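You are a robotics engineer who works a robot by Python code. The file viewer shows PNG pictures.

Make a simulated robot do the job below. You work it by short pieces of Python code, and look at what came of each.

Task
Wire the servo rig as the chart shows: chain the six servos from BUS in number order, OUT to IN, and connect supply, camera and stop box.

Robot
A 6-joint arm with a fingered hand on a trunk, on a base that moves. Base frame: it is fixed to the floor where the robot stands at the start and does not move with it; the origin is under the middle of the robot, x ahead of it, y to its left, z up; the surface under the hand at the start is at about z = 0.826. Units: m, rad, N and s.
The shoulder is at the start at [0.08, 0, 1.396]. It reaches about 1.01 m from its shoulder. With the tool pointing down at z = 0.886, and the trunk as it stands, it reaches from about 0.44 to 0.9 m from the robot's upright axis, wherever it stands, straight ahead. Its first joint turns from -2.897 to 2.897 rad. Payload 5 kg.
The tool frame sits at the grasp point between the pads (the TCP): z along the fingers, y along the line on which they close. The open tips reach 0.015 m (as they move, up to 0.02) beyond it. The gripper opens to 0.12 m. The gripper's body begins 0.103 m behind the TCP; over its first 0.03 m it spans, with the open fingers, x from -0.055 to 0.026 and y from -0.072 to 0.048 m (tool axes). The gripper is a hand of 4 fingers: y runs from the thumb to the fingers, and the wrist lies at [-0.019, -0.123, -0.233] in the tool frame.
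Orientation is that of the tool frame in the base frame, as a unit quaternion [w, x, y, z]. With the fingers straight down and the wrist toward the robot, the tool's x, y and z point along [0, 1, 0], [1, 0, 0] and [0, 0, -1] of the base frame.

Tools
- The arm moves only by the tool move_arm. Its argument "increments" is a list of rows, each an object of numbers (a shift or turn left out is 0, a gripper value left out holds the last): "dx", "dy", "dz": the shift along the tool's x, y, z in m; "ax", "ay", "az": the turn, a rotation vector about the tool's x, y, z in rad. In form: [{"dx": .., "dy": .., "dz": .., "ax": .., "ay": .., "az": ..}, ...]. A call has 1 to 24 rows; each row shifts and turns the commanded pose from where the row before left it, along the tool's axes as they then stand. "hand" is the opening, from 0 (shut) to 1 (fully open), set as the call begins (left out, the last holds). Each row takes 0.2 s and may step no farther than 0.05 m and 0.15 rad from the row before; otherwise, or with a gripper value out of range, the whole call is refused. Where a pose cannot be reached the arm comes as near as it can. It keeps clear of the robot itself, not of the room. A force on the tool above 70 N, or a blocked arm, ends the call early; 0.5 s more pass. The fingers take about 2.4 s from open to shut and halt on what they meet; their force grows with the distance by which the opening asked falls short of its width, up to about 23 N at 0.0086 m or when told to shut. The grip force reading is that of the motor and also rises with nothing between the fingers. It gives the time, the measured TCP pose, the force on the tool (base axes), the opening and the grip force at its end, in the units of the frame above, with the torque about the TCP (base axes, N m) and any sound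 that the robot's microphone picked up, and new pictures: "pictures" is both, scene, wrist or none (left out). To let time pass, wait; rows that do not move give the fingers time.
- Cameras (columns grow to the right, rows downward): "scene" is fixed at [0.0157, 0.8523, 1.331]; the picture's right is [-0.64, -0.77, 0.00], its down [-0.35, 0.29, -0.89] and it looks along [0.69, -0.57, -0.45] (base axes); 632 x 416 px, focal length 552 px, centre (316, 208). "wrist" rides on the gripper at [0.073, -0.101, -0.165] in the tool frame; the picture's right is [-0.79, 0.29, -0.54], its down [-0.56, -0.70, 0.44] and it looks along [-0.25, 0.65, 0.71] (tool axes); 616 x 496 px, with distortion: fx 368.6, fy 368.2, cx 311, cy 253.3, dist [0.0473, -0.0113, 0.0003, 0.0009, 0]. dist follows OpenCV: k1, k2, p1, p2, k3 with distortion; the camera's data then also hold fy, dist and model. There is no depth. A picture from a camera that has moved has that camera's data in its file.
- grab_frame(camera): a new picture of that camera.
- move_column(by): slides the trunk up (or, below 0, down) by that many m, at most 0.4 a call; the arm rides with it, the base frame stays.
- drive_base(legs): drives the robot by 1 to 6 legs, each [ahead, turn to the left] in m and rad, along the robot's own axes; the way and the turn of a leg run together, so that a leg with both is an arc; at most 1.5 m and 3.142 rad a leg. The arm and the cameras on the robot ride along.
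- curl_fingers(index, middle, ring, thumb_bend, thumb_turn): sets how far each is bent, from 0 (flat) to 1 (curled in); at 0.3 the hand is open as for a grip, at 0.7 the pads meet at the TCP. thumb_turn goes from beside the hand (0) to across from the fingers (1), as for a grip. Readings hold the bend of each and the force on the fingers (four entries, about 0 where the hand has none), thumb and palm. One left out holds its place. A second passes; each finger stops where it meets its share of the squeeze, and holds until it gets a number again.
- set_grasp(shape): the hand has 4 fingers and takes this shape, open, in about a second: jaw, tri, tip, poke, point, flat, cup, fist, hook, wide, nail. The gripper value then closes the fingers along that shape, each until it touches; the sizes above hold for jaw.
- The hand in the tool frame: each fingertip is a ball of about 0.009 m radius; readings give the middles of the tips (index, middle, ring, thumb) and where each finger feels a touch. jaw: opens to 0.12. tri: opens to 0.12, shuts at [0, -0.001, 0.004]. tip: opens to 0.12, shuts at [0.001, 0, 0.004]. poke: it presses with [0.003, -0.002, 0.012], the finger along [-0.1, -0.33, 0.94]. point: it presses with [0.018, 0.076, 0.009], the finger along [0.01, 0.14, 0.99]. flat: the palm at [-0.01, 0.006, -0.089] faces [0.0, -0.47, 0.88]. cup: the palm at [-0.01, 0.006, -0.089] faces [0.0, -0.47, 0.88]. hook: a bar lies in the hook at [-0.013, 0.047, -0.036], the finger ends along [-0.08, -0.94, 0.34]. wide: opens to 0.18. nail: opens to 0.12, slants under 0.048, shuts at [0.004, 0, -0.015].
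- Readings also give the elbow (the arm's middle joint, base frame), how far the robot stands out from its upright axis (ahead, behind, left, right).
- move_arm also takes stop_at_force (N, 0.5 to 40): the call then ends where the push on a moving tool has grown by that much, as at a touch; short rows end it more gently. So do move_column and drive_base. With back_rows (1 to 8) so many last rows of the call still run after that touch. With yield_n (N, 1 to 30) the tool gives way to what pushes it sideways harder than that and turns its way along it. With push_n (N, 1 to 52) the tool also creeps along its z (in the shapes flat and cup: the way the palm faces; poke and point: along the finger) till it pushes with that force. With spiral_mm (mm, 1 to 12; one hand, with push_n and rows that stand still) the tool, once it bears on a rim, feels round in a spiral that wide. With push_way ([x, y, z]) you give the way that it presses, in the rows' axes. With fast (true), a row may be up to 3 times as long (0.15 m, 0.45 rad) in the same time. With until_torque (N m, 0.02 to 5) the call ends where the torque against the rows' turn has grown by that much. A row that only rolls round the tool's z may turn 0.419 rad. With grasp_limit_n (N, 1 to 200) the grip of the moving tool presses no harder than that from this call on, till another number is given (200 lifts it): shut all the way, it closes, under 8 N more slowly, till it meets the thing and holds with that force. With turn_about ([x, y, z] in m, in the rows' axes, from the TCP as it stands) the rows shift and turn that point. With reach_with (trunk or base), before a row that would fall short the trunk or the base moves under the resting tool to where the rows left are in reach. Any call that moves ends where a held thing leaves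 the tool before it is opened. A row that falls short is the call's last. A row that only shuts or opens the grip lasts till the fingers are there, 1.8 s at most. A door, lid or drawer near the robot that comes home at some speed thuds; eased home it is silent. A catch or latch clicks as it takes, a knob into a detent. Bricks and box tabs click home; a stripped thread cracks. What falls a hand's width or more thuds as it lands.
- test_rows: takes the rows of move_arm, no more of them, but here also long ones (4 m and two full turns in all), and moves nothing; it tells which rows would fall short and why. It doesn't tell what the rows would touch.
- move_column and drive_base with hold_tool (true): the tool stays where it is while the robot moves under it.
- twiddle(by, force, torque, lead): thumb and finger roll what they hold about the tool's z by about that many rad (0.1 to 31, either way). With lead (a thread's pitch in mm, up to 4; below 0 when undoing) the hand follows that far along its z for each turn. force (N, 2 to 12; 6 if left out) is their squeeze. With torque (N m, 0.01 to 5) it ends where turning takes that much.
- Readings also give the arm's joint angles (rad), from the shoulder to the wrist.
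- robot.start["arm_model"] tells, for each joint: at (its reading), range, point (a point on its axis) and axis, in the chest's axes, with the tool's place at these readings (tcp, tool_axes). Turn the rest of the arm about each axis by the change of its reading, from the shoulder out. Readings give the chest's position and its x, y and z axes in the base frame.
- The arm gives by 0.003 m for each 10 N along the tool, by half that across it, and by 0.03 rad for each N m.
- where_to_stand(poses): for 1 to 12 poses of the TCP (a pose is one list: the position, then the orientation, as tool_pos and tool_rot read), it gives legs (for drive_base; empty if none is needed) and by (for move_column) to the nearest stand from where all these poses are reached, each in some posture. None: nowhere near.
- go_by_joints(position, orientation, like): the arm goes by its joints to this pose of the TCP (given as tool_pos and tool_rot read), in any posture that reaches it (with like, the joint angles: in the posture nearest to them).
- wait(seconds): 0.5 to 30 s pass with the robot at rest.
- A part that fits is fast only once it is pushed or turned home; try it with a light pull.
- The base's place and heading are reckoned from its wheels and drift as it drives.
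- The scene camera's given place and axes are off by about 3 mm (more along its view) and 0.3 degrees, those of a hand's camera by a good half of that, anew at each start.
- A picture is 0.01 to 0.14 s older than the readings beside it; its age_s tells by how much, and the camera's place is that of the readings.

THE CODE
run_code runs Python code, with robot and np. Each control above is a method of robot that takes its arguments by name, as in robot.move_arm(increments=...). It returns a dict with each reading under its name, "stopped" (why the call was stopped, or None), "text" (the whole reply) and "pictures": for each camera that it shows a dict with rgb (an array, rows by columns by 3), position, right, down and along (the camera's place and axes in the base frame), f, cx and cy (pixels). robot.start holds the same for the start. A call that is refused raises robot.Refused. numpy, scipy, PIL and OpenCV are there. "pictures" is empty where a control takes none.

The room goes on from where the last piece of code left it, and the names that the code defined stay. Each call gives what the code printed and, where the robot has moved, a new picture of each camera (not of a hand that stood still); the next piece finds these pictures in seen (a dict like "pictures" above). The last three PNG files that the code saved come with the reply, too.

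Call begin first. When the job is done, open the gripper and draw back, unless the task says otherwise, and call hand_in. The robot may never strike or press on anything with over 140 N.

Request:
begin()

```text
The code runs in /workdir/runs/start0.
time: 0.0
tool_pos: [0.5963, 0.3949, 1.0355]
tool_rot: [0.0, 0.708, 0.706, 0.0]
contact_force: [0.0, 0.0, 0.5]
moment: [0.03, -0.02, -0.03]
gripper_width: 0.1196
gripper_force: 0.1
shape: jaw
bend: [0.3, 0.3, 0.3, 0.3, 0.97]
finger forces: [0.1, 0.0, 0.0, 0.1, 0.0, 0.1]
fingertips: [[0.0078, 0.0673, 0.0036], [-0.0138, 0.0689, 0.0039], [-0.0364, 0.0694, 0.0003], [0.0002, -0.0689, 0.0021]]
joint angles: [-0.763, 0.59, 0.0, 1.682, -0.436, -1.756, 0.567]
elbow: [0.269, 0.1782, 1.0799]
trunk travel left (down, up): [-0.675, 0.165]
robot x, y, heading: [0.0038, -0.0016, 0.0]
stands out: [0.688, 0.296, 0.486, 0.338]
chest position: [0.0011, -0.001, 1.3958]
chest axes: [[1.0, 0.0, -0.0001], [0.0, 1.0, -0.0001], [0.0001, 0.0001, 1.0]]
at 0 s; pictures: scene, wrist
```

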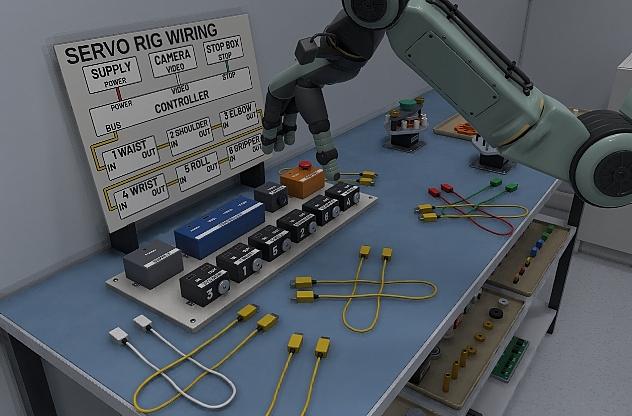

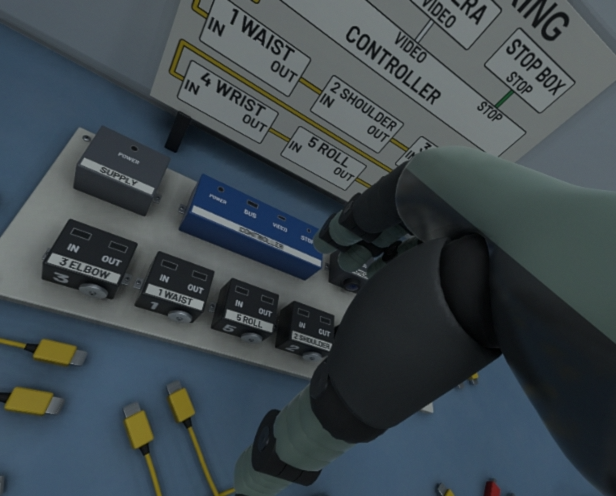

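```python
from PIL import Image
import cv2, json
s=robot.start
for k,v in s.items():
    if k!='pictures': print(k,v)
for c,p in s['pictures'].items():
    print(c,{k:v for k,v in p.items() if k!='rgb'})
    Image.fromarray(p['rgb']).resize((p['rgb'].shape[1]*3,p['rgb'].shape[0]*3),Image.LANCZOS).save(c+'0.png')
print([m for m in dir(robot) if not m.startswith('_')])
```

```text
stopped None
text time: 0.0
tool_pos: [0.5963, 0.3949, 1.0355]
tool_rot: [0.0, 0.708, 0.706, 0.0]
contact_force: [0.0, 0.0, 0.5]
moment: [0.03, -0.02, -0.03]
gripper_width: 0.1196
gripper_force: 0.1
shape: jaw
bend: [0.3, 0.3, 0.3, 0.3, 0.97]
finger forces: [0.1, 0.0, 0.0, 0.1, 0.0, 0.1]
fingertips: [[0.0078, 0.0673, 0.0036], [-0.0138, 0.0689, 0.0039], [-0.0364, 0.0694, 0.0003], [0.0002, -0.0689, 0.0021]]
joint angles: [-0.763, 0.59, 0.0, 1.682, -0.436, -1.756, 0.567]
elbow: [0.269, 0.1782, 1.0799]
trunk travel left (down, up): [-0.675, 0.165]
robot x, y, heading: [0.0038, -0.0016, 0.0]
stands out: [0.688, 0.296, 0.486, 0.338]
chest position: [0.0011, -0.001, 1.3958]
chest axes: [[1.0, 0.0, -0.0001], [0.0, 1.0, -0.0001], [0.0001, 0.0001, 1.0]]
time 0.0
tool_pos [0.5963, 0.3949, 1.0355]
tool_rot [0.0, 0.708, 0.706, 0.0]
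contact_force [0.0, 0.0, 0.5]
moment [0.03, -0.02, -0.03]
gripper_width 0.1196
gripper_force 0.1
shape jaw
bend [0.3, 0.3, 0.3, 0.3, 0.97]
finger forces [0.1, 0.0, 0.0, 0.1, 0.0, 0.1]
fingertips [[0.0078, 0.0673, 0.0036], [-0.0138, 0.0689, 0.0039], [-0.0364, 0.0694, 0.0003], [0.0002, -0.0689, 0.0021]]
joint angles [-0.763, 0.59, 0.0, 1.682, -0.436, -1.756, 0.567]
elbow [0.269, 0.1782, 1.0799]
trunk travel left (down, up) [-0.675, 0.165]
robot x, y, heading [0.0038, -0.0016, 0.0]
stands out [0.688, 0.296, 0.486, 0.338]
chest position [0.0011, -0.001, 1.3958]
chest axes [[1.0, 0.0, -0.0001], [0.0, 1.0, -0.0001], [0.0001, 0.0001, 1.0]]
arm_model {'at': [-0.76288, 0.59027, 0.0, 1.6825, -0.43651, -1.75528, 0.56653], 'range': [[-2.86234, 2.86234], [-1.15192, 2.16421], [0.0, 0.0], [0.03491, 2.56563], [-2.86234, 2.86234], [-2.00713, 2.00713], [-3.00197, 3.00197]], 'point': [[0.0799, -0.0002, 0.1051], [0.0799, -0.0002, 0.0001], [0.129, 0.0468, -0.1014], [0.267, 0.1786, -0.3166], [0.3451, 0.2533, -0.2759], [0.4726, 0.3752, -0.1266], [0.5147, 0.3752, -0.1825]], 'axis': [[0.0001, 0.0001, -1.0], [0.691, -0.7229, 0.0], [0.0, 0.0, 0.0], [0.691, -0.7229, 0.0], [0.5519, 0.5275, 0.6459], [0.4288, -0.8438, 0.3227], [0.6018, 0.0004, -0.7987]], 'slides': [False, False, False, False, False, False, False], 'tcp': [0.5955, 0.3948, -0.3596], 'tool_axes': [[-0.0002, 1.0, 0.0004], [1.0, 0.0002, 0.0], [0.0, 0.0004, -1.0]]}
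scene {'position': array([0.0157, 0.8523, 1.331 ]), 'right': array([-0.6411, -0.7675,  0.    ]), 'down': array([-0.346 ,  0.2891, -0.8926]), 'along': array([ 0.685 , -0.5722, -0.4509]), 'f': 551.5, 'cx': 316.0, 'cy': 208.0, 'age_s': 0.08}
wrist {'position': array([0.4953, 0.4676, 1.1994]), 'right': array([ 0.2878, -0.7897,  0.5417]), 'down': array([-0.7003, -0.5593, -0.4434]), 'along': array([ 0.6532, -0.2517, -0.714 ]), 'f': 368.6, 'cx': 311.0, 'cy': 253.3, 'fy': 368.2, 'dist': array([ 0.0473, -0.0113,  0.0003,  0.0009,  0.    ]), 'model': 'radial', 'age_s': 0.022}
['Refused', 'start']
at 0 s; pictures: scene0.png, wrist0.png
```

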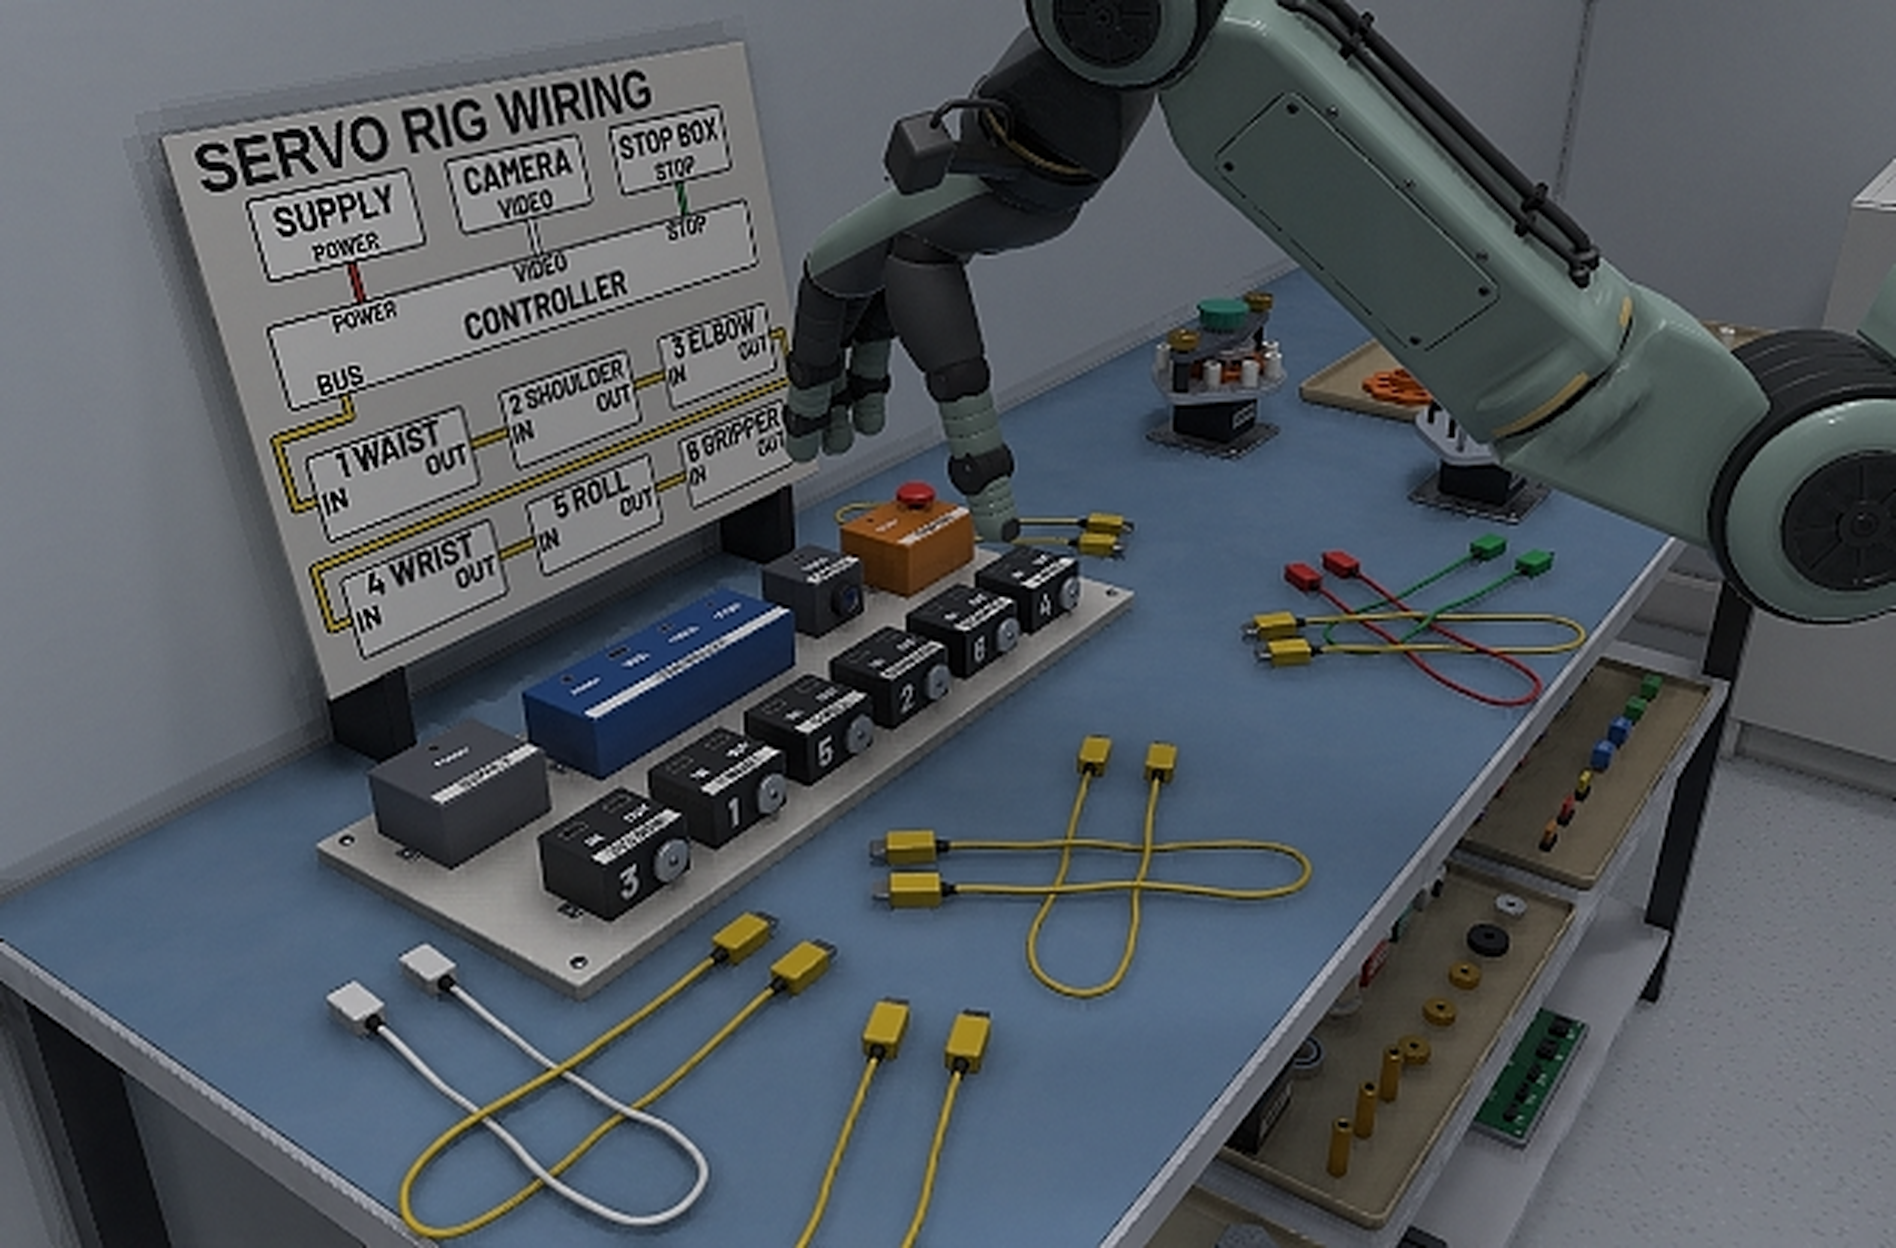

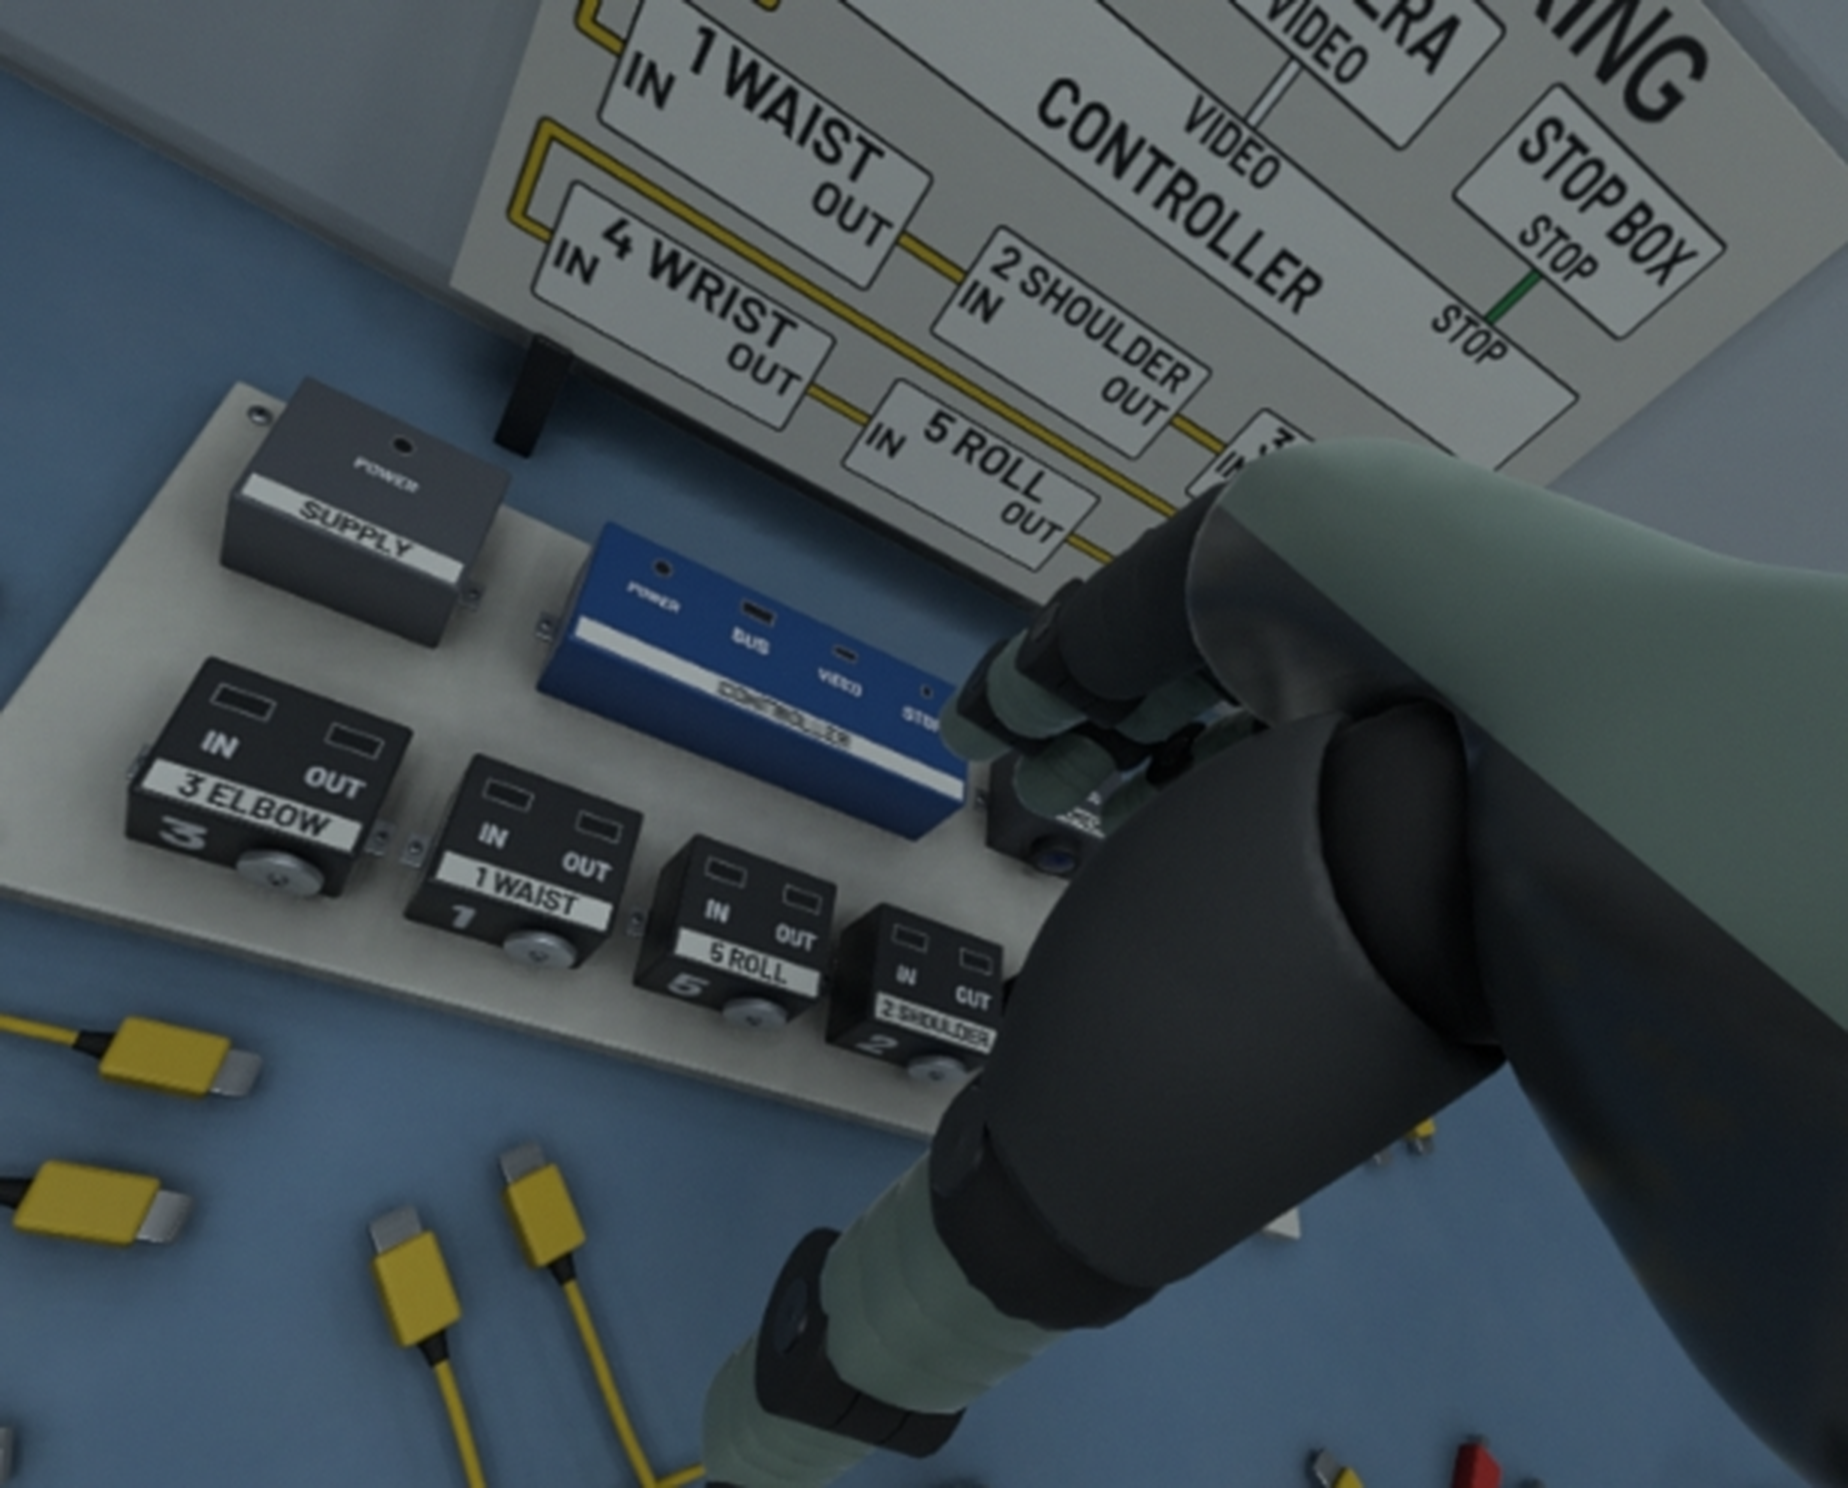

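```python
import time
lib = r'''
import numpy as np, cv2, time
from PIL import Image, ImageDraw
from scipy.spatial.transform import Rotation as Rot
np.set_printoptions(precision=4, suppress=True, linewidth=160)
ZT=0.826
def q2R(q): return Rot.from_quat([q[1],q[2],q[3],q[0]]).as_matrix()
def R2q(R):
    q=Rot.from_matrix(R).as_quat(); return [float(q[3]),float(q[0]),float(q[1]),float(q[2])]
def rv(v): return Rot.from_rotvec(np.array(v,float)).as_matrix()
def unit(v): v=np.array(v,float); return v/np.linalg.norm(v)
def camRK(c):
    R=np.array([c['right'],c['down'],c['along']],float)
    U,_,Vt=np.linalg.svd(R); R=U@Vt
    K=np.array([[c['f'],0,c['cx']],[0,c.get('fy',c['f']),c['cy']],[0,0,1.]])
    d=np.array(c.get('dist',np.zeros(5)),float)
    return R,K,d
def proj(c,P):
    R,K,d=camRK(c); P=np.array(P,float); sh=P.shape[:-1]
    X=(P.reshape(-1,3)-c['position'])@R.T
    x=X[:,0]/X[:,2]; y=X[:,1]/X[:,2]; r2=x*x+y*y
    k=1+d[0]*r2+d[1]*r2*r2+d[4]*r2**3
    xd=x*k+2*d[2]*x*y+d[3]*(r2+2*x*x); yd=y*k+d[2]*(r2+2*y*y)+2*d[3]*x*y
    return np.stack([K[0,0]*xd+K[0,2],K[1,1]*yd+K[1,2]],-1).reshape(sh+(2,))
def ray(c,uv):
    R,K,d=camRK(c)
    p=cv2.undistortPoints(np.array(uv,float).reshape(-1,1,2),K,d).reshape(2)
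    return unit(R.T@np.array([p[0],p[1],1]))
def onz(c,uv,z):
    r=ray(c,uv); return c['position']+r*(z-c['position'][2])/r[2]
def tri(obs):
    A=np.zeros((3,3));b=np.zeros(3)
    for c,uv in obs:
        r=ray(c,uv);M=np.eye(3)-np.outer(r,r);A+=M;b+=M@c['position']
    P=np.linalg.solve(A,b)
    return P,[np.round(proj(c,P)-np.array(uv),1).tolist() for c,uv in obs]
def save(c,name,k=2,box=None,gain=1.0):
    a=c['rgb'] if isinstance(c,dict) else c
    if gain!=1: a=(255*(a/255.)**(1/gain)).astype(np.uint8)
    im=Image.fromarray(a)
    if box: im=im.crop(box)
    im=im.resize((int(im.width*k),int(im.height*k)),Image.BICUBIC); im.save(name); return im
def ortho(c,z,x0,x1,y0,y1,res=0.0005,gain=1.4,grid=0.05):
    xs=np.arange(x1,x0,-res); ys=np.arange(y1,y0,-res)
    X,Y=np.meshgrid(xs,ys,indexing='ij'); P=np.stack([X,Y,np.full_like(X,z)],-1)
    uv=proj(c,P).astype(np.float32)
    R,K,d=camRK(c); Xc=(P-c['position'])@R.T
    bad=(Xc[...,2]<0.01)|(np.hypot(Xc[...,0],Xc[...,1])>1.3*Xc[...,2]); uv[bad]=-10
    a=cv2.remap(c['rgb'],uv[...,0],uv[...,1],cv2.INTER_CUBIC)
    a=(255*(a/255.)**(1/gain)).astype(np.uint8)
    im=Image.fromarray(a)
    if grid:
        D=ImageDraw.Draw(im,'RGBA')
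        for x in np.arange(np.ceil(x0/grid)*grid,x1,grid):
            v=(x1-x)/res; D.line([(0,v),(im.width,v)],fill=(255,255,255,50)); D.text((2,v),'%.3f'%x,fill=(255,255,0,255))
        for y in np.arange(np.ceil(y0/grid)*grid,y1,grid):
            u=(y1-y)/res; D.line([(u,0),(u,im.height)],fill=(255,255,255,50)); D.text((u+2,2),'%.3f'%y,fill=(255,255,0,255))
    return im
'''
open('lib.py','w').write(lib); exec(lib)
S0=robot.start['pictures']['scene']; W0=robot.start['pictures']['wrist']
ortho(S0,ZT+0.005,0.3,1.0,-0.5,0.9,res=0.001).save('o.png')
print(tri([(S0,(433/3,748/3)),(W0,(402/3,445/3))]))
print(tri([(S0,(573/3,830/3)),(W0,(243/3,702/3))]))
print(tri([(S0,(620/3,652/3)),(W0,(757/3,612/3))]))
```

```text
(array([0.7719, 0.5768, 0.8735]), [[0.8, 0.6], [0.0, -1.5]])
(array([0.6621, 0.5536, 0.8683]), [[0.8, 0.4], [-0.2, -1.6]])
(array([0.8038, 0.4456, 0.8746]), [[0.5, 0.3], [-0.0, -0.9]])
at 0 s; pictures: o.png
```

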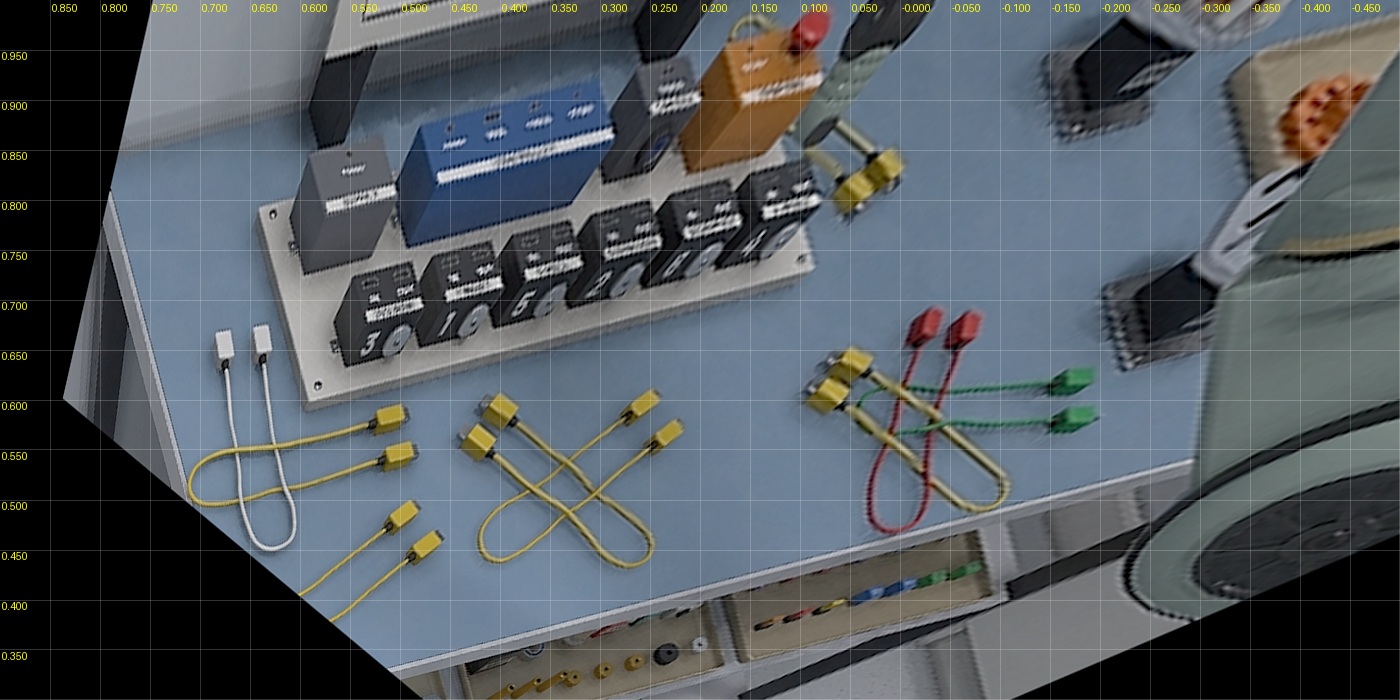

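```python
lib2 = r'''
AM=robot.start['arm_model']
J_AT=np.array(AM['at']);J_RG=np.array(AM['range']);J_P=np.array(AM['point']);J_AX=np.array(AM['axis'],float)
J_TCP=np.array(AM['tcp']);J_R=np.array(AM['tool_axes'],float).T
JI=[0,1,3,4,5,6]
for i in JI: J_AX[i]=unit(J_AX[i])
def fk(q,full=False):
    R=np.eye(3);t=np.zeros(3);pts=[];axs=[]
    for i in JI:
        pts.append(R@J_P[i]+t);axs.append(R@J_AX[i])
        Ri=rv(J_AX[i]*(q[i]-J_AT[i])); t=t+R@(J_P[i]-Ri@J_P[i]); R=R@Ri
    if full: return R@J_TCP+t,R@J_R,np.array(pts),np.array(axs)
    return R@J_TCP+t,R@J_R
def ik(p,R,q0,chest,Rc=np.eye(3),it=60):
    p=Rc.T@(np.array(p)-chest);R=Rc.T@R;q=np.array(q0,float)
    for k in range(it):
        pp,RR,pts,axs=fk(q,True)
        e=np.r_[p-pp,0.3*Rot.from_matrix(R@RR.T).as_rotvec()]
        if np.linalg.norm(e)<1e-5: break
        J=np.r_[np.cross(axs,pp-pts).T,0.3*axs.T]
        dq=J.T@np.linalg.solve(J@J.T+1e-4*np.eye(6),e)
        dq*=min(1,0.4/max(1e-9,np.abs(dq).max()))
        q[JI]+=dq; q=np.clip(q,J_RG[:,0],J_RG[:,1])
    return q,np.linalg.norm(e)
ST={'r':robot.start}
def upd(r):
    ST['r']=r
    if r.get('stopped'): print('STOPPED:',r['stopped'])
    for l in r['text'].split('\n'):
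        if 'sound' in l.lower() or 'heard' in l.lower(): print('  >>',l)
    return r
def pose(): r=ST['r']; return np.array(r['tool_pos'],float),q2R(r['tool_rot'])
def chest(): r=ST['r']; return np.array(r['chest position']),np.array(r['chest axes']).T
def joints(): return np.array(ST['r']['joint angles'])
def brief(r=None):
    r=r or ST['r']
    print('t',r['time'],'p',r['tool_pos'],'F',r['contact_force'],'M',r['moment'],'w',r['gripper_width'],'gf',r['gripper_force'],'ff',r['finger forces'],'q',r['joint angles'])
def mkrows(p0,R0,p1,R1,step=0.03,astep=0.12,n=None):
    w=Rot.from_matrix(R0.T@R1).as_rotvec(); d=np.array(p1)-p0
    n=n or int(max(1,np.ceil(np.linalg.norm(d)/step),np.ceil(np.linalg.norm(w)/astep)))
    rows=[];R=R0.copy()
    for i in range(n):
        s=R.T@d/n; a=w/n
        rows.append(dict(dx=float(s[0]),dy=float(s[1]),dz=float(s[2]),ax=float(a[0]),ay=float(a[1]),az=float(a[2])))
        R=R@rv(a)
    return rows
def perr(p,R):
    p0,R0=pose(); return np.array(p)-p0,Rot.from_matrix(R@R0.T).as_rotvec()
def goto(p,R=None,step=0.03,astep=0.12,fix=True,**kw):
    p0,R0=pose(); R=R0 if R is None else R; p=np.array(p,float)
    rows=mkrows(p0,R0,p,R,step,astep)
    for i in range(0,len(rows),24):
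        r=upd(robot.move_arm(increments=rows[i:i+24],**kw))
        if r['stopped']: return r
    e,a=perr(p,R)
    if np.linalg.norm(e)>0.004 or np.linalg.norm(a)>0.03: print('goto err',e,a, r['text'].split('\n')[0])
    return r
def grab(cam='wrist'):
    r=robot.grab_frame(camera=cam); return r['pictures'][cam]
def hand(h,n=1,**kw): return upd(robot.move_arm(increments=[dict(hand=h)]+[{}]*(n-1),**kw))
'''
open('lib2.py','w').write(lib2); exec(lib2)
print(fk(joints()), chest())
for sh in ['tip','nail','tri']:
    r=upd(robot.set_grasp(shape=sh)); print(sh,r['bend'],r['fingertips'],r['gripper_width'])
r=upd(robot.set_grasp(shape='tip'))
try:
    r=upd(robot.move_arm(increments=[{}],hand=0.2)); print(r['text'])
except Exception as e: print('E',e)
```

```text
(array([ 0.5952,  0.3948, -0.3601]), array([[-0.    ,  1.    , -0.0014],
       [ 1.    ,  0.    ,  0.0001],
       [ 0.0001, -0.0014, -1.    ]])) (array([ 0.0011, -0.001 ,  1.3958]), array([[ 1.    ,  0.    ,  0.0001],
       [ 0.    ,  1.    ,  0.0001],
       [-0.0001, -0.0001,  1.    ]]))
tip [0.32, 0.9, 0.94, 0.3, 0.97] [[0.0001, 0.0638, 0.0055], [-0.0123, -0.004, -0.05], [-0.033, -0.0075, -0.0626], [0.0008, -0.0696, 0.0019]] 0.1161
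nail [0.32, 0.93, 0.95, 0.3, 0.97] [[0.0001, 0.0638, 0.0055], [-0.013, -0.0041, -0.0549], [-0.033, -0.0075, -0.0645], [0.0008, -0.0696, 0.0019]] 0.1161
tri [0.31, 0.34, 0.95, 0.3, 0.97] [[0.0099, 0.0649, 0.005], [-0.0113, 0.0629, 0.0055], [-0.033, -0.0075, -0.0645], [0.0008, -0.0696, 0.0019]] 0.1163
time: 6.1
tool_pos: [0.5963, 0.395, 1.0356]
tool_rot: [0.0, 0.708, 0.706, 0.0]
contact_force: [-0.1, -0.4, -0.4]
mean force: [-0.01, -0.05, 0.05]
moment: [0.0, 0.01, 0.03]
gripper_width: 0.0241
gripper_force: 0.0
shape: tip
bend: [0.63, 0.93, 0.95, 0.63, 1.0]
finger forces: [0.0, 0.1, 0.1, 0.1, 0.0, 0.0]
fingertips: [[0.001, 0.0203, 0.0029], [-0.0121, -0.0038, -0.056], [-0.0329, -0.0083, -0.0651], [0.0001, -0.0208, 0.0032]]
joint angles: [-0.763, 0.59, 0.0, 1.682, -0.436, -1.756, 0.567]
elbow: [0.269, 0.1782, 1.0799]
joints allow a turn about the tool's z of: [0.698, -2.269]
trunk travel left (down, up): [-0.675, 0.165]
robot x, y, heading: [0.0038, -0.0016, 0.0]
stands out: [0.649, 0.296, 0.486, 0.338]
chest position: [0.0011, -0.001, 1.3958]
chest axes: [[1.0, 0.0, -0.0001], [0.0, 1.0, -0.0001], [0.0001, 0.0001, 1.0]]
at 6 s; pictures: scene, wrist
```

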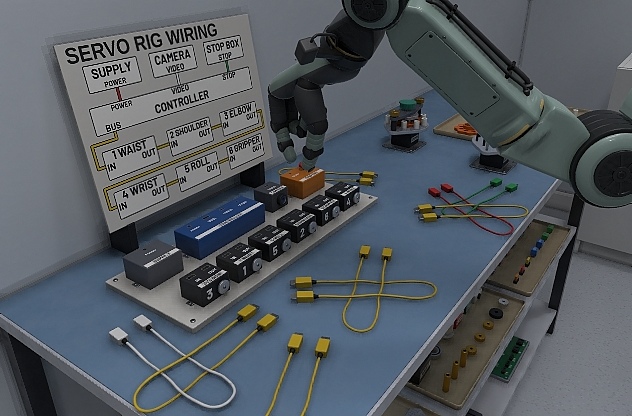

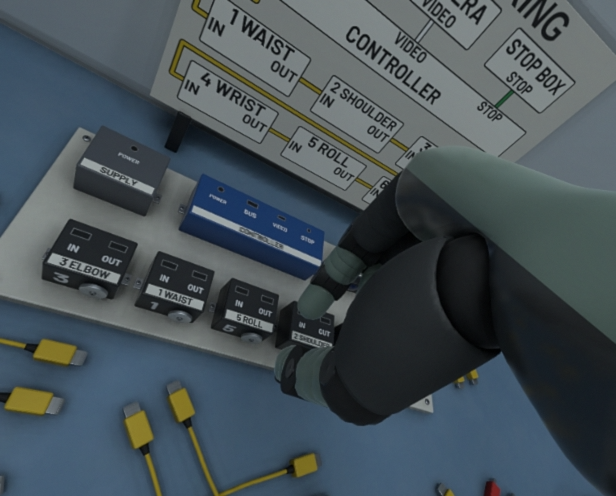

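```python
h=np.radians(14.3); A=np.array([np.cos(h),np.sin(h),0]); L=np.array([-np.sin(h),np.cos(h),0]); Z=np.array([0,0,1.])
def alz(p): return np.array([p@A,p@L,p[2]])
for a,b in [((330,698),(450,285)),((745,42),(1853,245)),((318,845),(238,380))]:
    P,e=tri([(S0,np.array(a)/3),(W0,np.array(b)/3)]); print(P,alz(P),e)
# camera in tool frame
p0,R0=np.array(robot.start['tool_pos']),q2R(robot.start['tool_rot'])
CP=R0.T@(W0['position']-p0); CR=camRK(W0)[0]@R0   # rows right,down,along in tool axes
print(CP,CR)
def lookpose(P,dist,yaw,tilt=np.zeros(3)):
    al=np.array([0,0,-1.]); ri=np.array([np.cos(yaw),np.sin(yaw),0]); dn=np.cross(al,ri)
    Rc=np.array([ri,dn,al])@rv(tilt).T
    R=Rc.T@CR; c=np.array(P)-Rc[2]*dist
    return c-R@CP,R
ch,Rc=chest()
for yaw in np.arange(-180,180,30):
    p,R=lookpose([0.69,0.45,0.87],0.27,np.radians(yaw))
    q,e=ik(p,R,joints(),ch); print(yaw,p,q,round(e,4), fk(q,True)[2][[2,4]]@np.eye(3)[2]+ch[2])
```

```text
[0.8406 0.604  0.8839] [0.9637 0.3777 0.8839] [[0.7, 0.7], [0.1, -1.6]]
[1.0871 0.1529 1.1632] [ 1.0911 -0.1204  1.1632] [[-0.7, 1.1], [3.0, -0.3]]
[0.7865 0.6412 0.8327] [0.9205 0.4271 0.8327] [[0.3, 0.2], [-0.0, -0.6]]
[ 0.0724 -0.1012 -0.1639] [[-0.7889  0.29   -0.5417]
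 [-0.5614 -0.6987  0.4434]
 [-0.2499  0.6539  0.7141]]
-180 [0.6923 0.4926 0.9387] [-0.7673  0.9852  0.      0.6326 -0.23   -1.4765  2.9497] 0.0 [1.2032 1.1806]
-150 [0.6707 0.4881 0.9387] [-0.7099  0.8071  0.      0.9889 -0.1133 -1.5509  2.3515] 0.0 [1.1423 1.1806]
-120 [0.6542 0.4733 0.9387] [-0.6252  0.7664  0.      1.0675  0.0452 -1.568   1.7608] 0.0 [1.1295 1.1806]
-90 [0.6474 0.4523 0.9387] [-0.5454  0.8402  0.      0.9242  0.1872 -1.5694  1.1697] 0.0 [1.1531 1.1806]
-60 [0.6519 0.4307 0.9387] [-0.4994  1.1121  0.      0.3664  0.2655 -1.4217  0.5498] 0.0 [1.2503 1.1806]
-30 [0.6667 0.4142 0.9387] [-0.4958  1.101   0.      0.4349  0.2389 -1.6003  0.0581] 0.0515 [1.2461 1.1957]
0 [0.6877 0.4074 0.9387] [-0.5273  1.118   0.      0.4349  0.1668 -1.7157 -0.4269] 0.0975 [1.2526 1.2079]
30 [0.7093 0.4119 0.9387] [-0.5821  1.1282  0.      0.4349  0.0701 -1.7823 -0.9031] 0.1275 [1.2565 1.2153]
60 [0.7258 0.4267 0.9387] [-0.6473  1.1273  0.      0.4414 -0.0337 -1.795  -1.3729] 0.1356 [1.2562 1.2169]
90 [0.7326 0.4477 0.9387] [-0.7103  1.3065  0.      0.0349 -0.1304 -1.5301 -1.8123] 0.1227 [1.3269 1.2121]
120 [0.7281 0.4693 0.9387] [-0.7793  1.286   0.      0.0349 -0.2277 -1.4318  3.002 ] 0.3072 [1.3187 1.1972]
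150 [0.7133 0.4858 0.9387] [-0.7863  1.2736  0.      0.0349 -0.2693 -1.3041  3.002 ] 0.1533 [1.3137 1.1883]
at 6 s; pictures: none, as the robot has not moved
```

```python
V={}
hand(0.1) if False else None
p,R=lookpose([0.70,0.48,0.87],0.26,np.radians(-76))
goto(p+[0,0,0.05],R); goto(p,R); brief(); V['s1']=grab(); save(V['s1'],'a.png',2.5,gain=1.5)
p,R=lookpose([0.53,0.42,0.835],0.22,np.radians(-76))
goto([p[0],p[1],0.93],R); goto(p,R); brief(); V['p1']=grab(); save(V['p1'],'b.png',2.5,gain=1.3)
```

```text
t 8.9 p [0.6582, 0.4709, 0.9297] F [-0.1, -0.3, 0.5] M [-0.01, 0.0, 0.01] w 0.0231 gf 0.1 ff [0.1, 0.1, 0.0, 0.0, 0.0, 0.0] q [-0.548, 1.084, 0.0, 0.401, 0.229, -1.34, 0.874]
t 12.1 p [0.4885, 0.4109, 0.8525] F [-0.1, -0.1, 0.8] M [-0.02, -0.04, 0.01] w 0.0231 gf 0.1 ff [0.1, 0.0, 0.1, 0.0, 0.1, 0.0] q [-0.611, 0.421, 0.0, 1.422, 0.229, -1.684, 1.012]
at 12 s; pictures: scene, wrist, a.png, b.png
```

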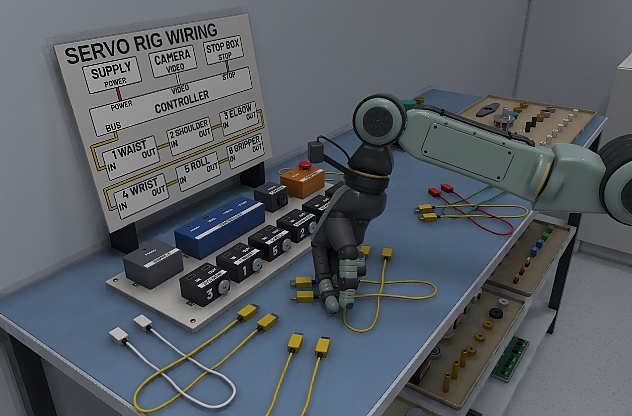

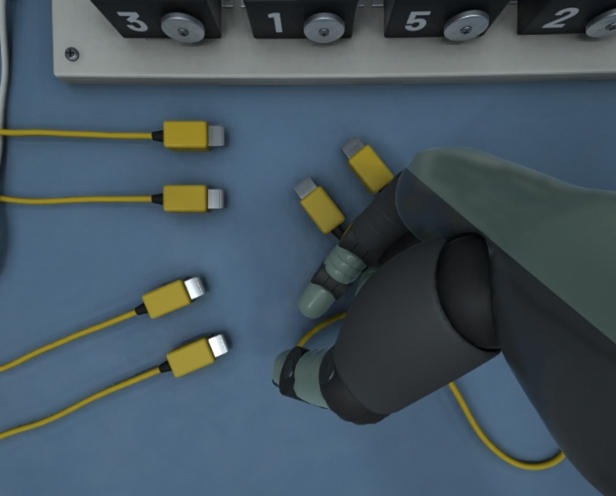

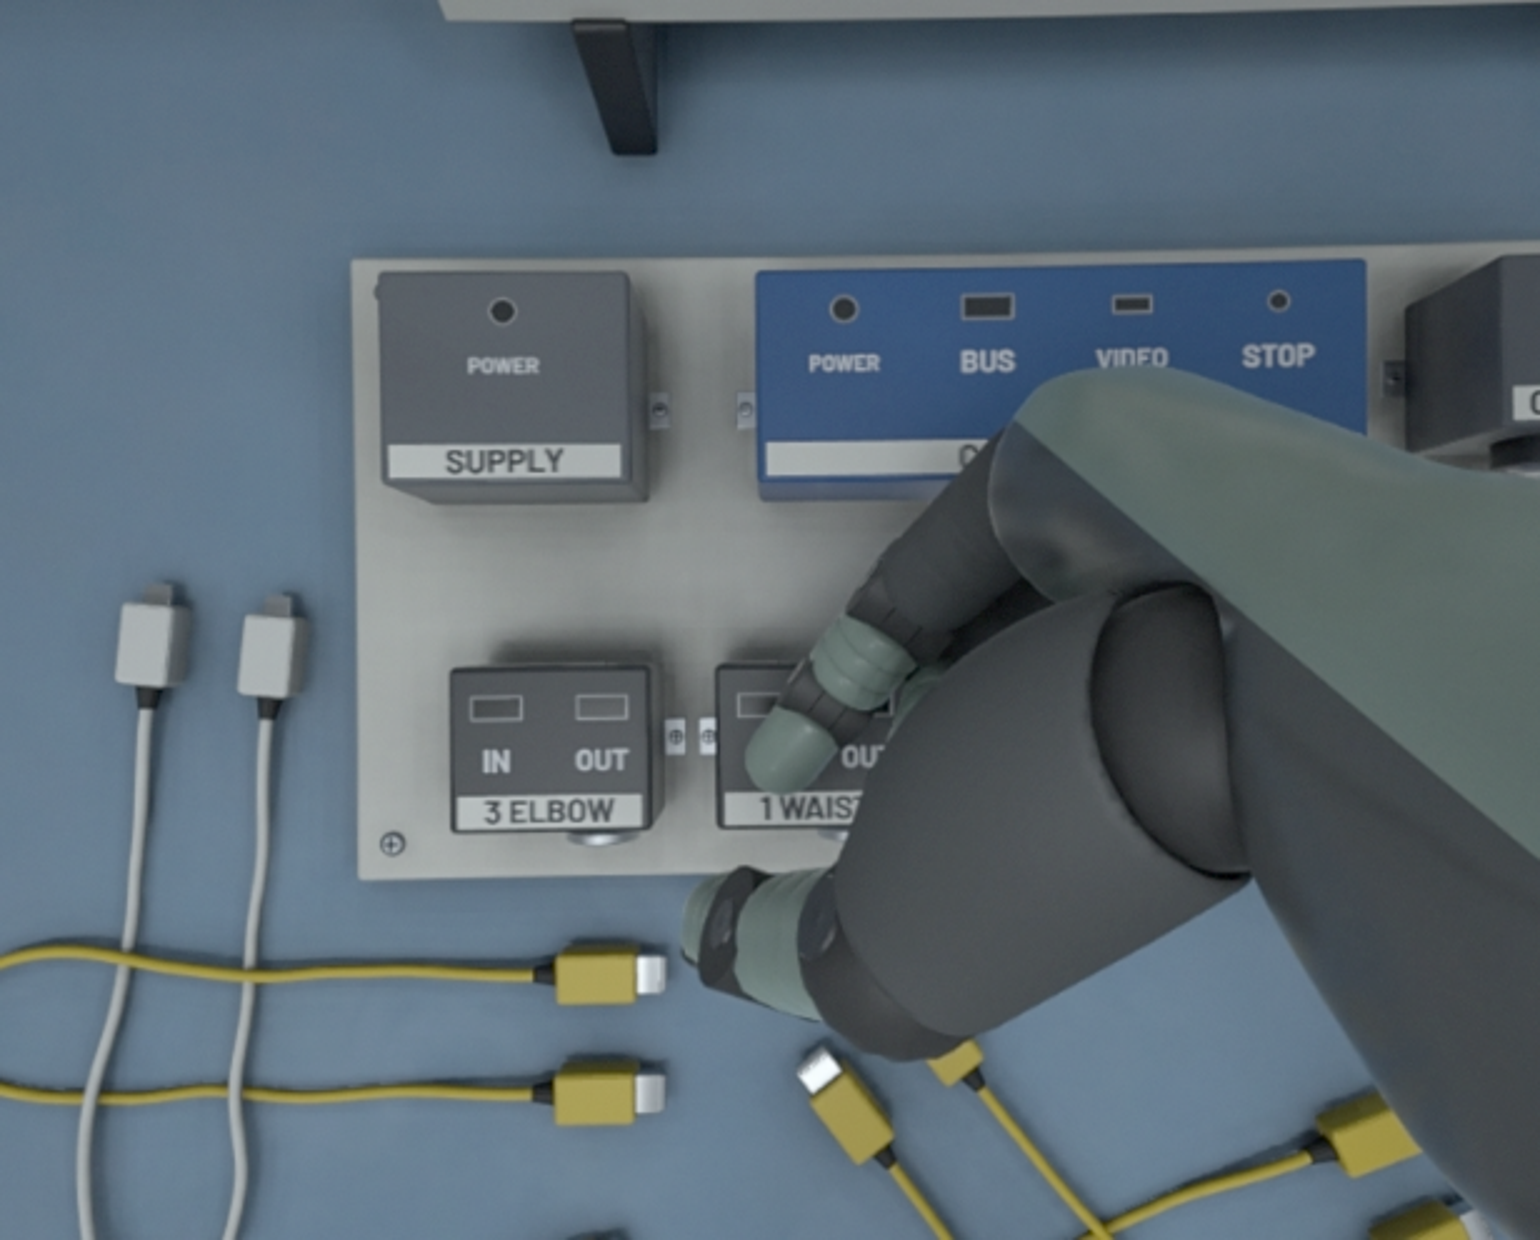

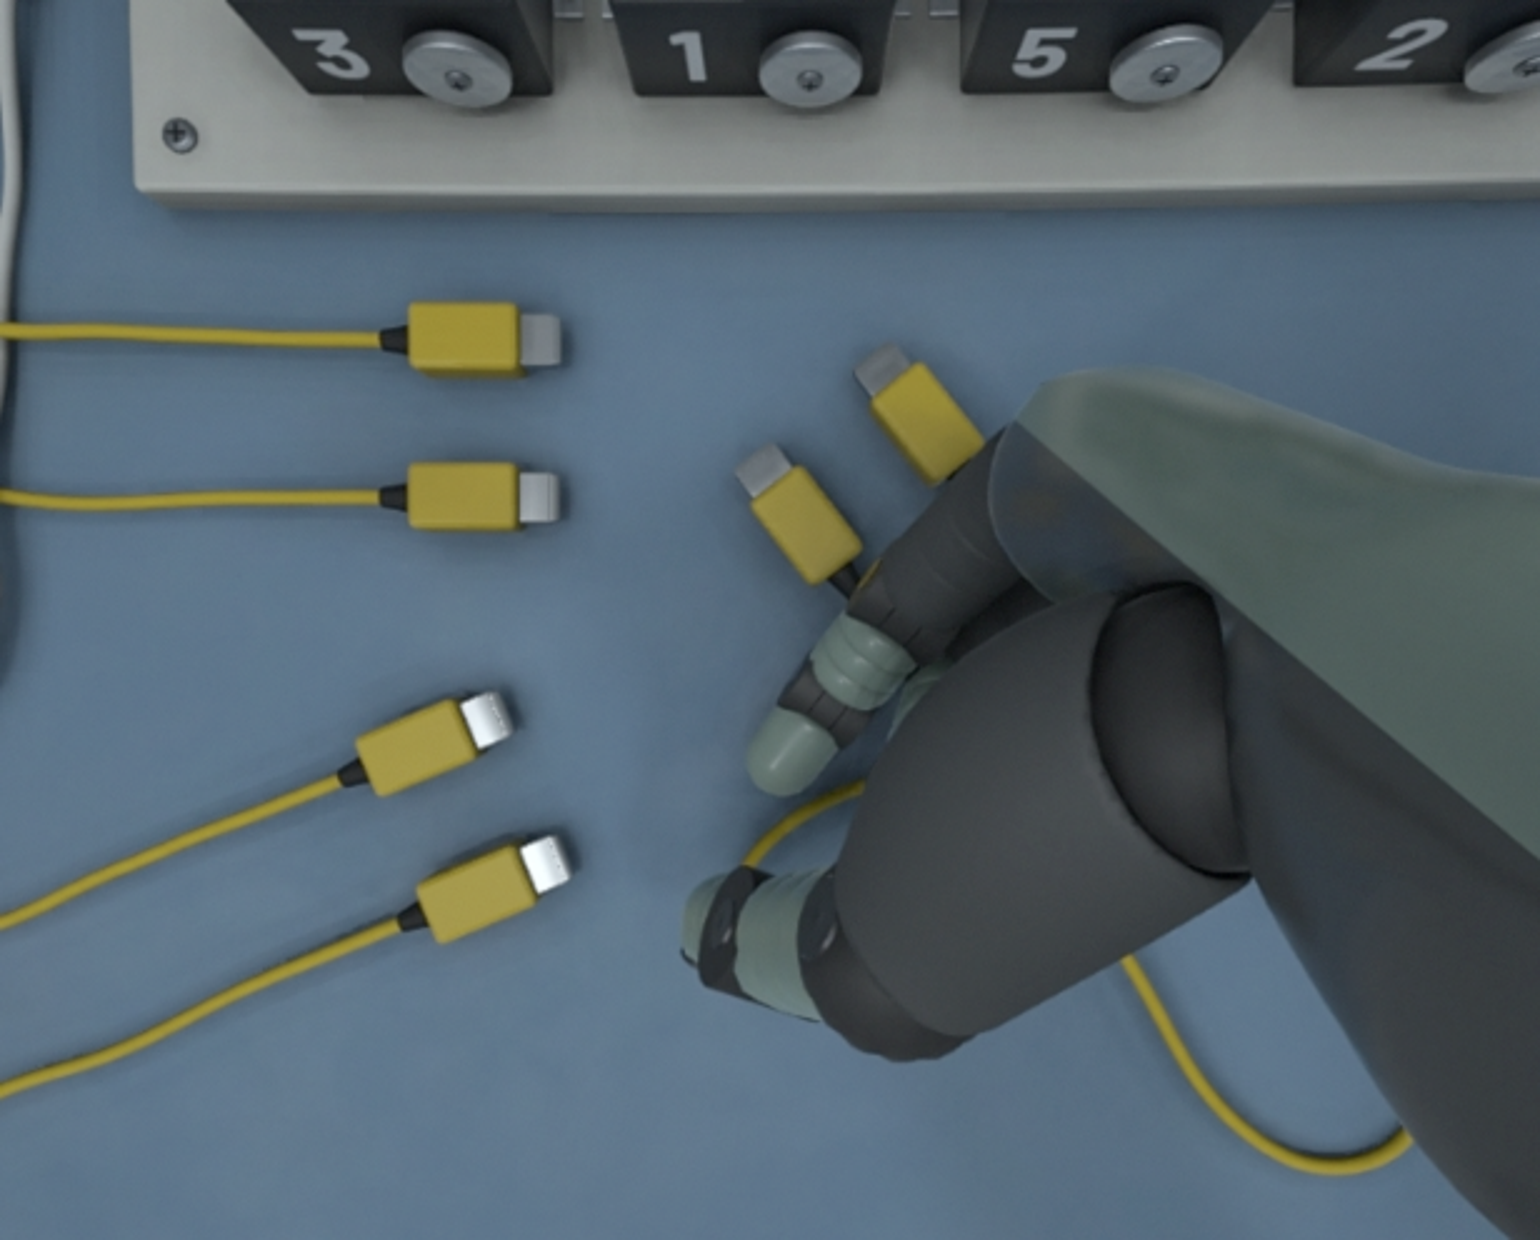

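```python
p,R=pose(); goto([p[0],p[1],1.05],R)
Rs=camRK(S0)[0]
yv=Rs[2]; zv=Rs[1]; Rh=np.array([np.cross(yv,zv),yv,zv]).T
for d in [0.4,0.45,0.5]:
    ph=S0['position']+d*Rs[2]+0.08*Rs[1]
    q,e=ik(ph,Rh,joints(),chest()[0]); print(ph,q,e,fk(q,True)[2][[2,4]]+chest()[0])
```

```text
goto err [-0.0021 -0.0035  0.061 ] [-0.0015  0.0034  0.0074] time: 13.4
[0.262  0.6465 1.0792] [-1.319   0.947   0.      1.2226 -0.2047 -2.0071  1.8935] 0.09141124887585785 [[0.169  0.3406 1.1895]
 [0.2444 0.6336 1.3492]]
[0.2963 0.6179 1.0567] [-1.2559  0.8729  0.      1.3065 -0.2104 -2.0071  1.8263] 0.09090269086100461 [[0.1854 0.319  1.1639]
 [0.2785 0.6051 1.3266]]
[0.3305 0.5893 1.0341] [-1.1892  0.8073  0.      1.3656 -0.2126 -2.0071  1.7603] 0.08376231428883509 [[0.2006 0.2965 1.1424]
 [0.313  0.5768 1.3031]]
at 13 s; pictures: scene, wrist
```

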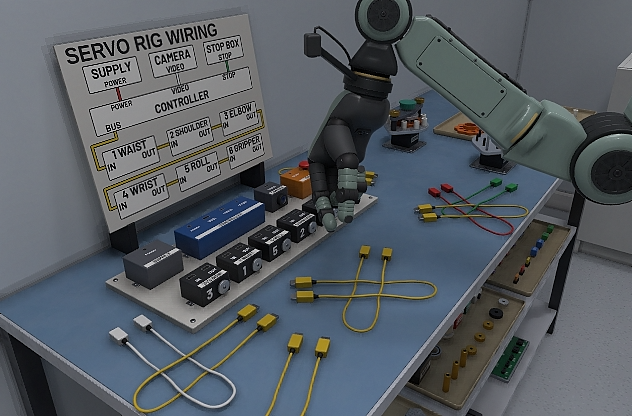

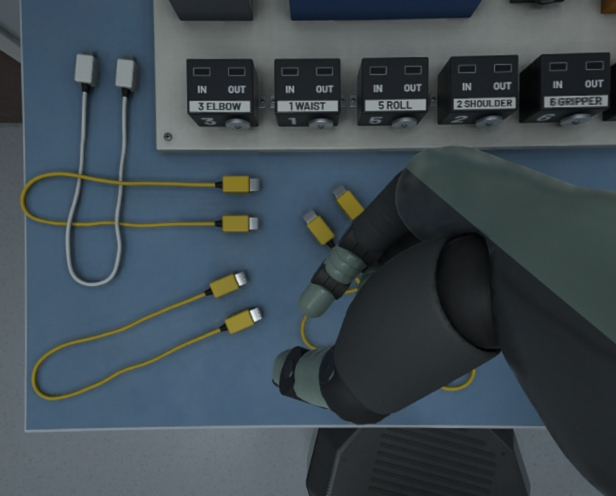

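```python
print(ST['r']['text'][:900])
V['p2']=seen['wrist']
lib3=r'''
def pathcheck(p1,R1,p0=None,R0=None,q=None,ch=None,verbose=False):
    if p0 is None: p0,R0=pose()
    q=joints() if q is None else q
    c,Rc=chest() if ch is None else ch
    w=Rot.from_matrix(R0.T@R1).as_rotvec(); d=np.array(p1)-p0
    n=int(max(1,np.ceil(np.linalg.norm(d)/0.03),np.ceil(np.linalg.norm(w)/0.12)))
    worst=0;mm=9
    for i in range(1,n+1):
        qn,e=ik(p0+d*i/n,R0@rv(w*i/n),q,c,Rc)
        if np.abs(qn-q).max()>0.7: e=max(e,0.01)
        q=qn;worst=max(worst,e)
        mm=min(mm,np.minimum(q-J_RG[:,0],J_RG[:,1]-q)[JI].min())
    return worst,mm,q
def go(p,R=None,**kw):
    R=pose()[1] if R is None else R
    e,m,q=pathcheck(p,R)
    if e>0.001: raise RuntimeError('unreachable %s %s %s'%(e,m,q))
    return goto(p,R,**kw)
'''
open('lib3.py','w').write(lib3); exec(lib3)
r=upd(robot.move_column(by=0.14)); brief(); print(r['chest position'],r['trunk travel left (down, up)'])
yv=unit([0.767,-0.641,-0.15]); zv=unit(np.array([0,0,-1.])-yv*(-yv[2])); Rh=np.array([np.cross(yv,zv),yv,zv]).T
ph=S0['position']+0.45*Rs[2]+0.09*Rs[1]
print(ph,pathcheck(ph,Rh))
```

```text
time: 13.4
tool_pos: [0.4906, 0.4144, 0.989]
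tool_rot: [-0.365, 0.737, 0.559, -0.105]
contact_force: [0.5, -0.3, -0.2]
moment: [-0.03, 0.01, 0.01]
gripper_width: 0.0231
gripper_force: 0.0
shape: tip
bend: [0.62, 0.93, 0.95, 0.63, 1.0]
finger forces: [0.0, 0.0, 0.0, 0.0, 0.0, 0.0]
fingertips: [[0.0009, 0.0208, 0.0046], [-0.0126, -0.0037, -0.0554], [-0.0333, -0.0075, -0.0645], [-0.0002, -0.0222, 0.0045]]
joint angles: [-0.614, 0.539, 0.0, 1.644, 0.246, -2.012, 1.1]
elbow: [0.2794, 0.1396, 1.0653]
out of reach, approached as far as the arm can: row 5 (row 5: joint 5 at its end (1 is at the shoulder); short by 0.006 m and 0.0 rad)
joints allow a turn about the tool's z of: [0.0, -2.618]
trunk travel left (down, up): [-0.675, 0.165]
robot x, y, heading: [0.0038, -0.0016, 0.0]
stands out: [0.593, 0.296, 0.436, 0.338]
chest position: [0.0011, -0.0011, 1.3958]
chest axes: [[1.0, 0.0, 0.0], [0.0,
t 15.7 p [0.491, 0.4153, 1.1262] F [-0.4, -0.4, -0.8] M [0.02, -0.02, -0.02] w 0.0231 gf 0.1 ff [0.0, 0.1, 0.0, 0.0, 0.0, 0.0] q [-0.614, 0.539, 0.0, 1.641, 0.25, -2.012, 1.098]
[0.0006, -0.0002, 1.5368] [-0.815, 0.025]
[0.2928 0.6208 1.0478] (np.float64(3.572544623162768e-06), np.float64(0.008684895208411536), array([-1.3724,  0.8577,  0.    ,  0.8168, -0.4575, -1.8935,  1.9695]))
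at 16 s; pictures: scene, wrist
```

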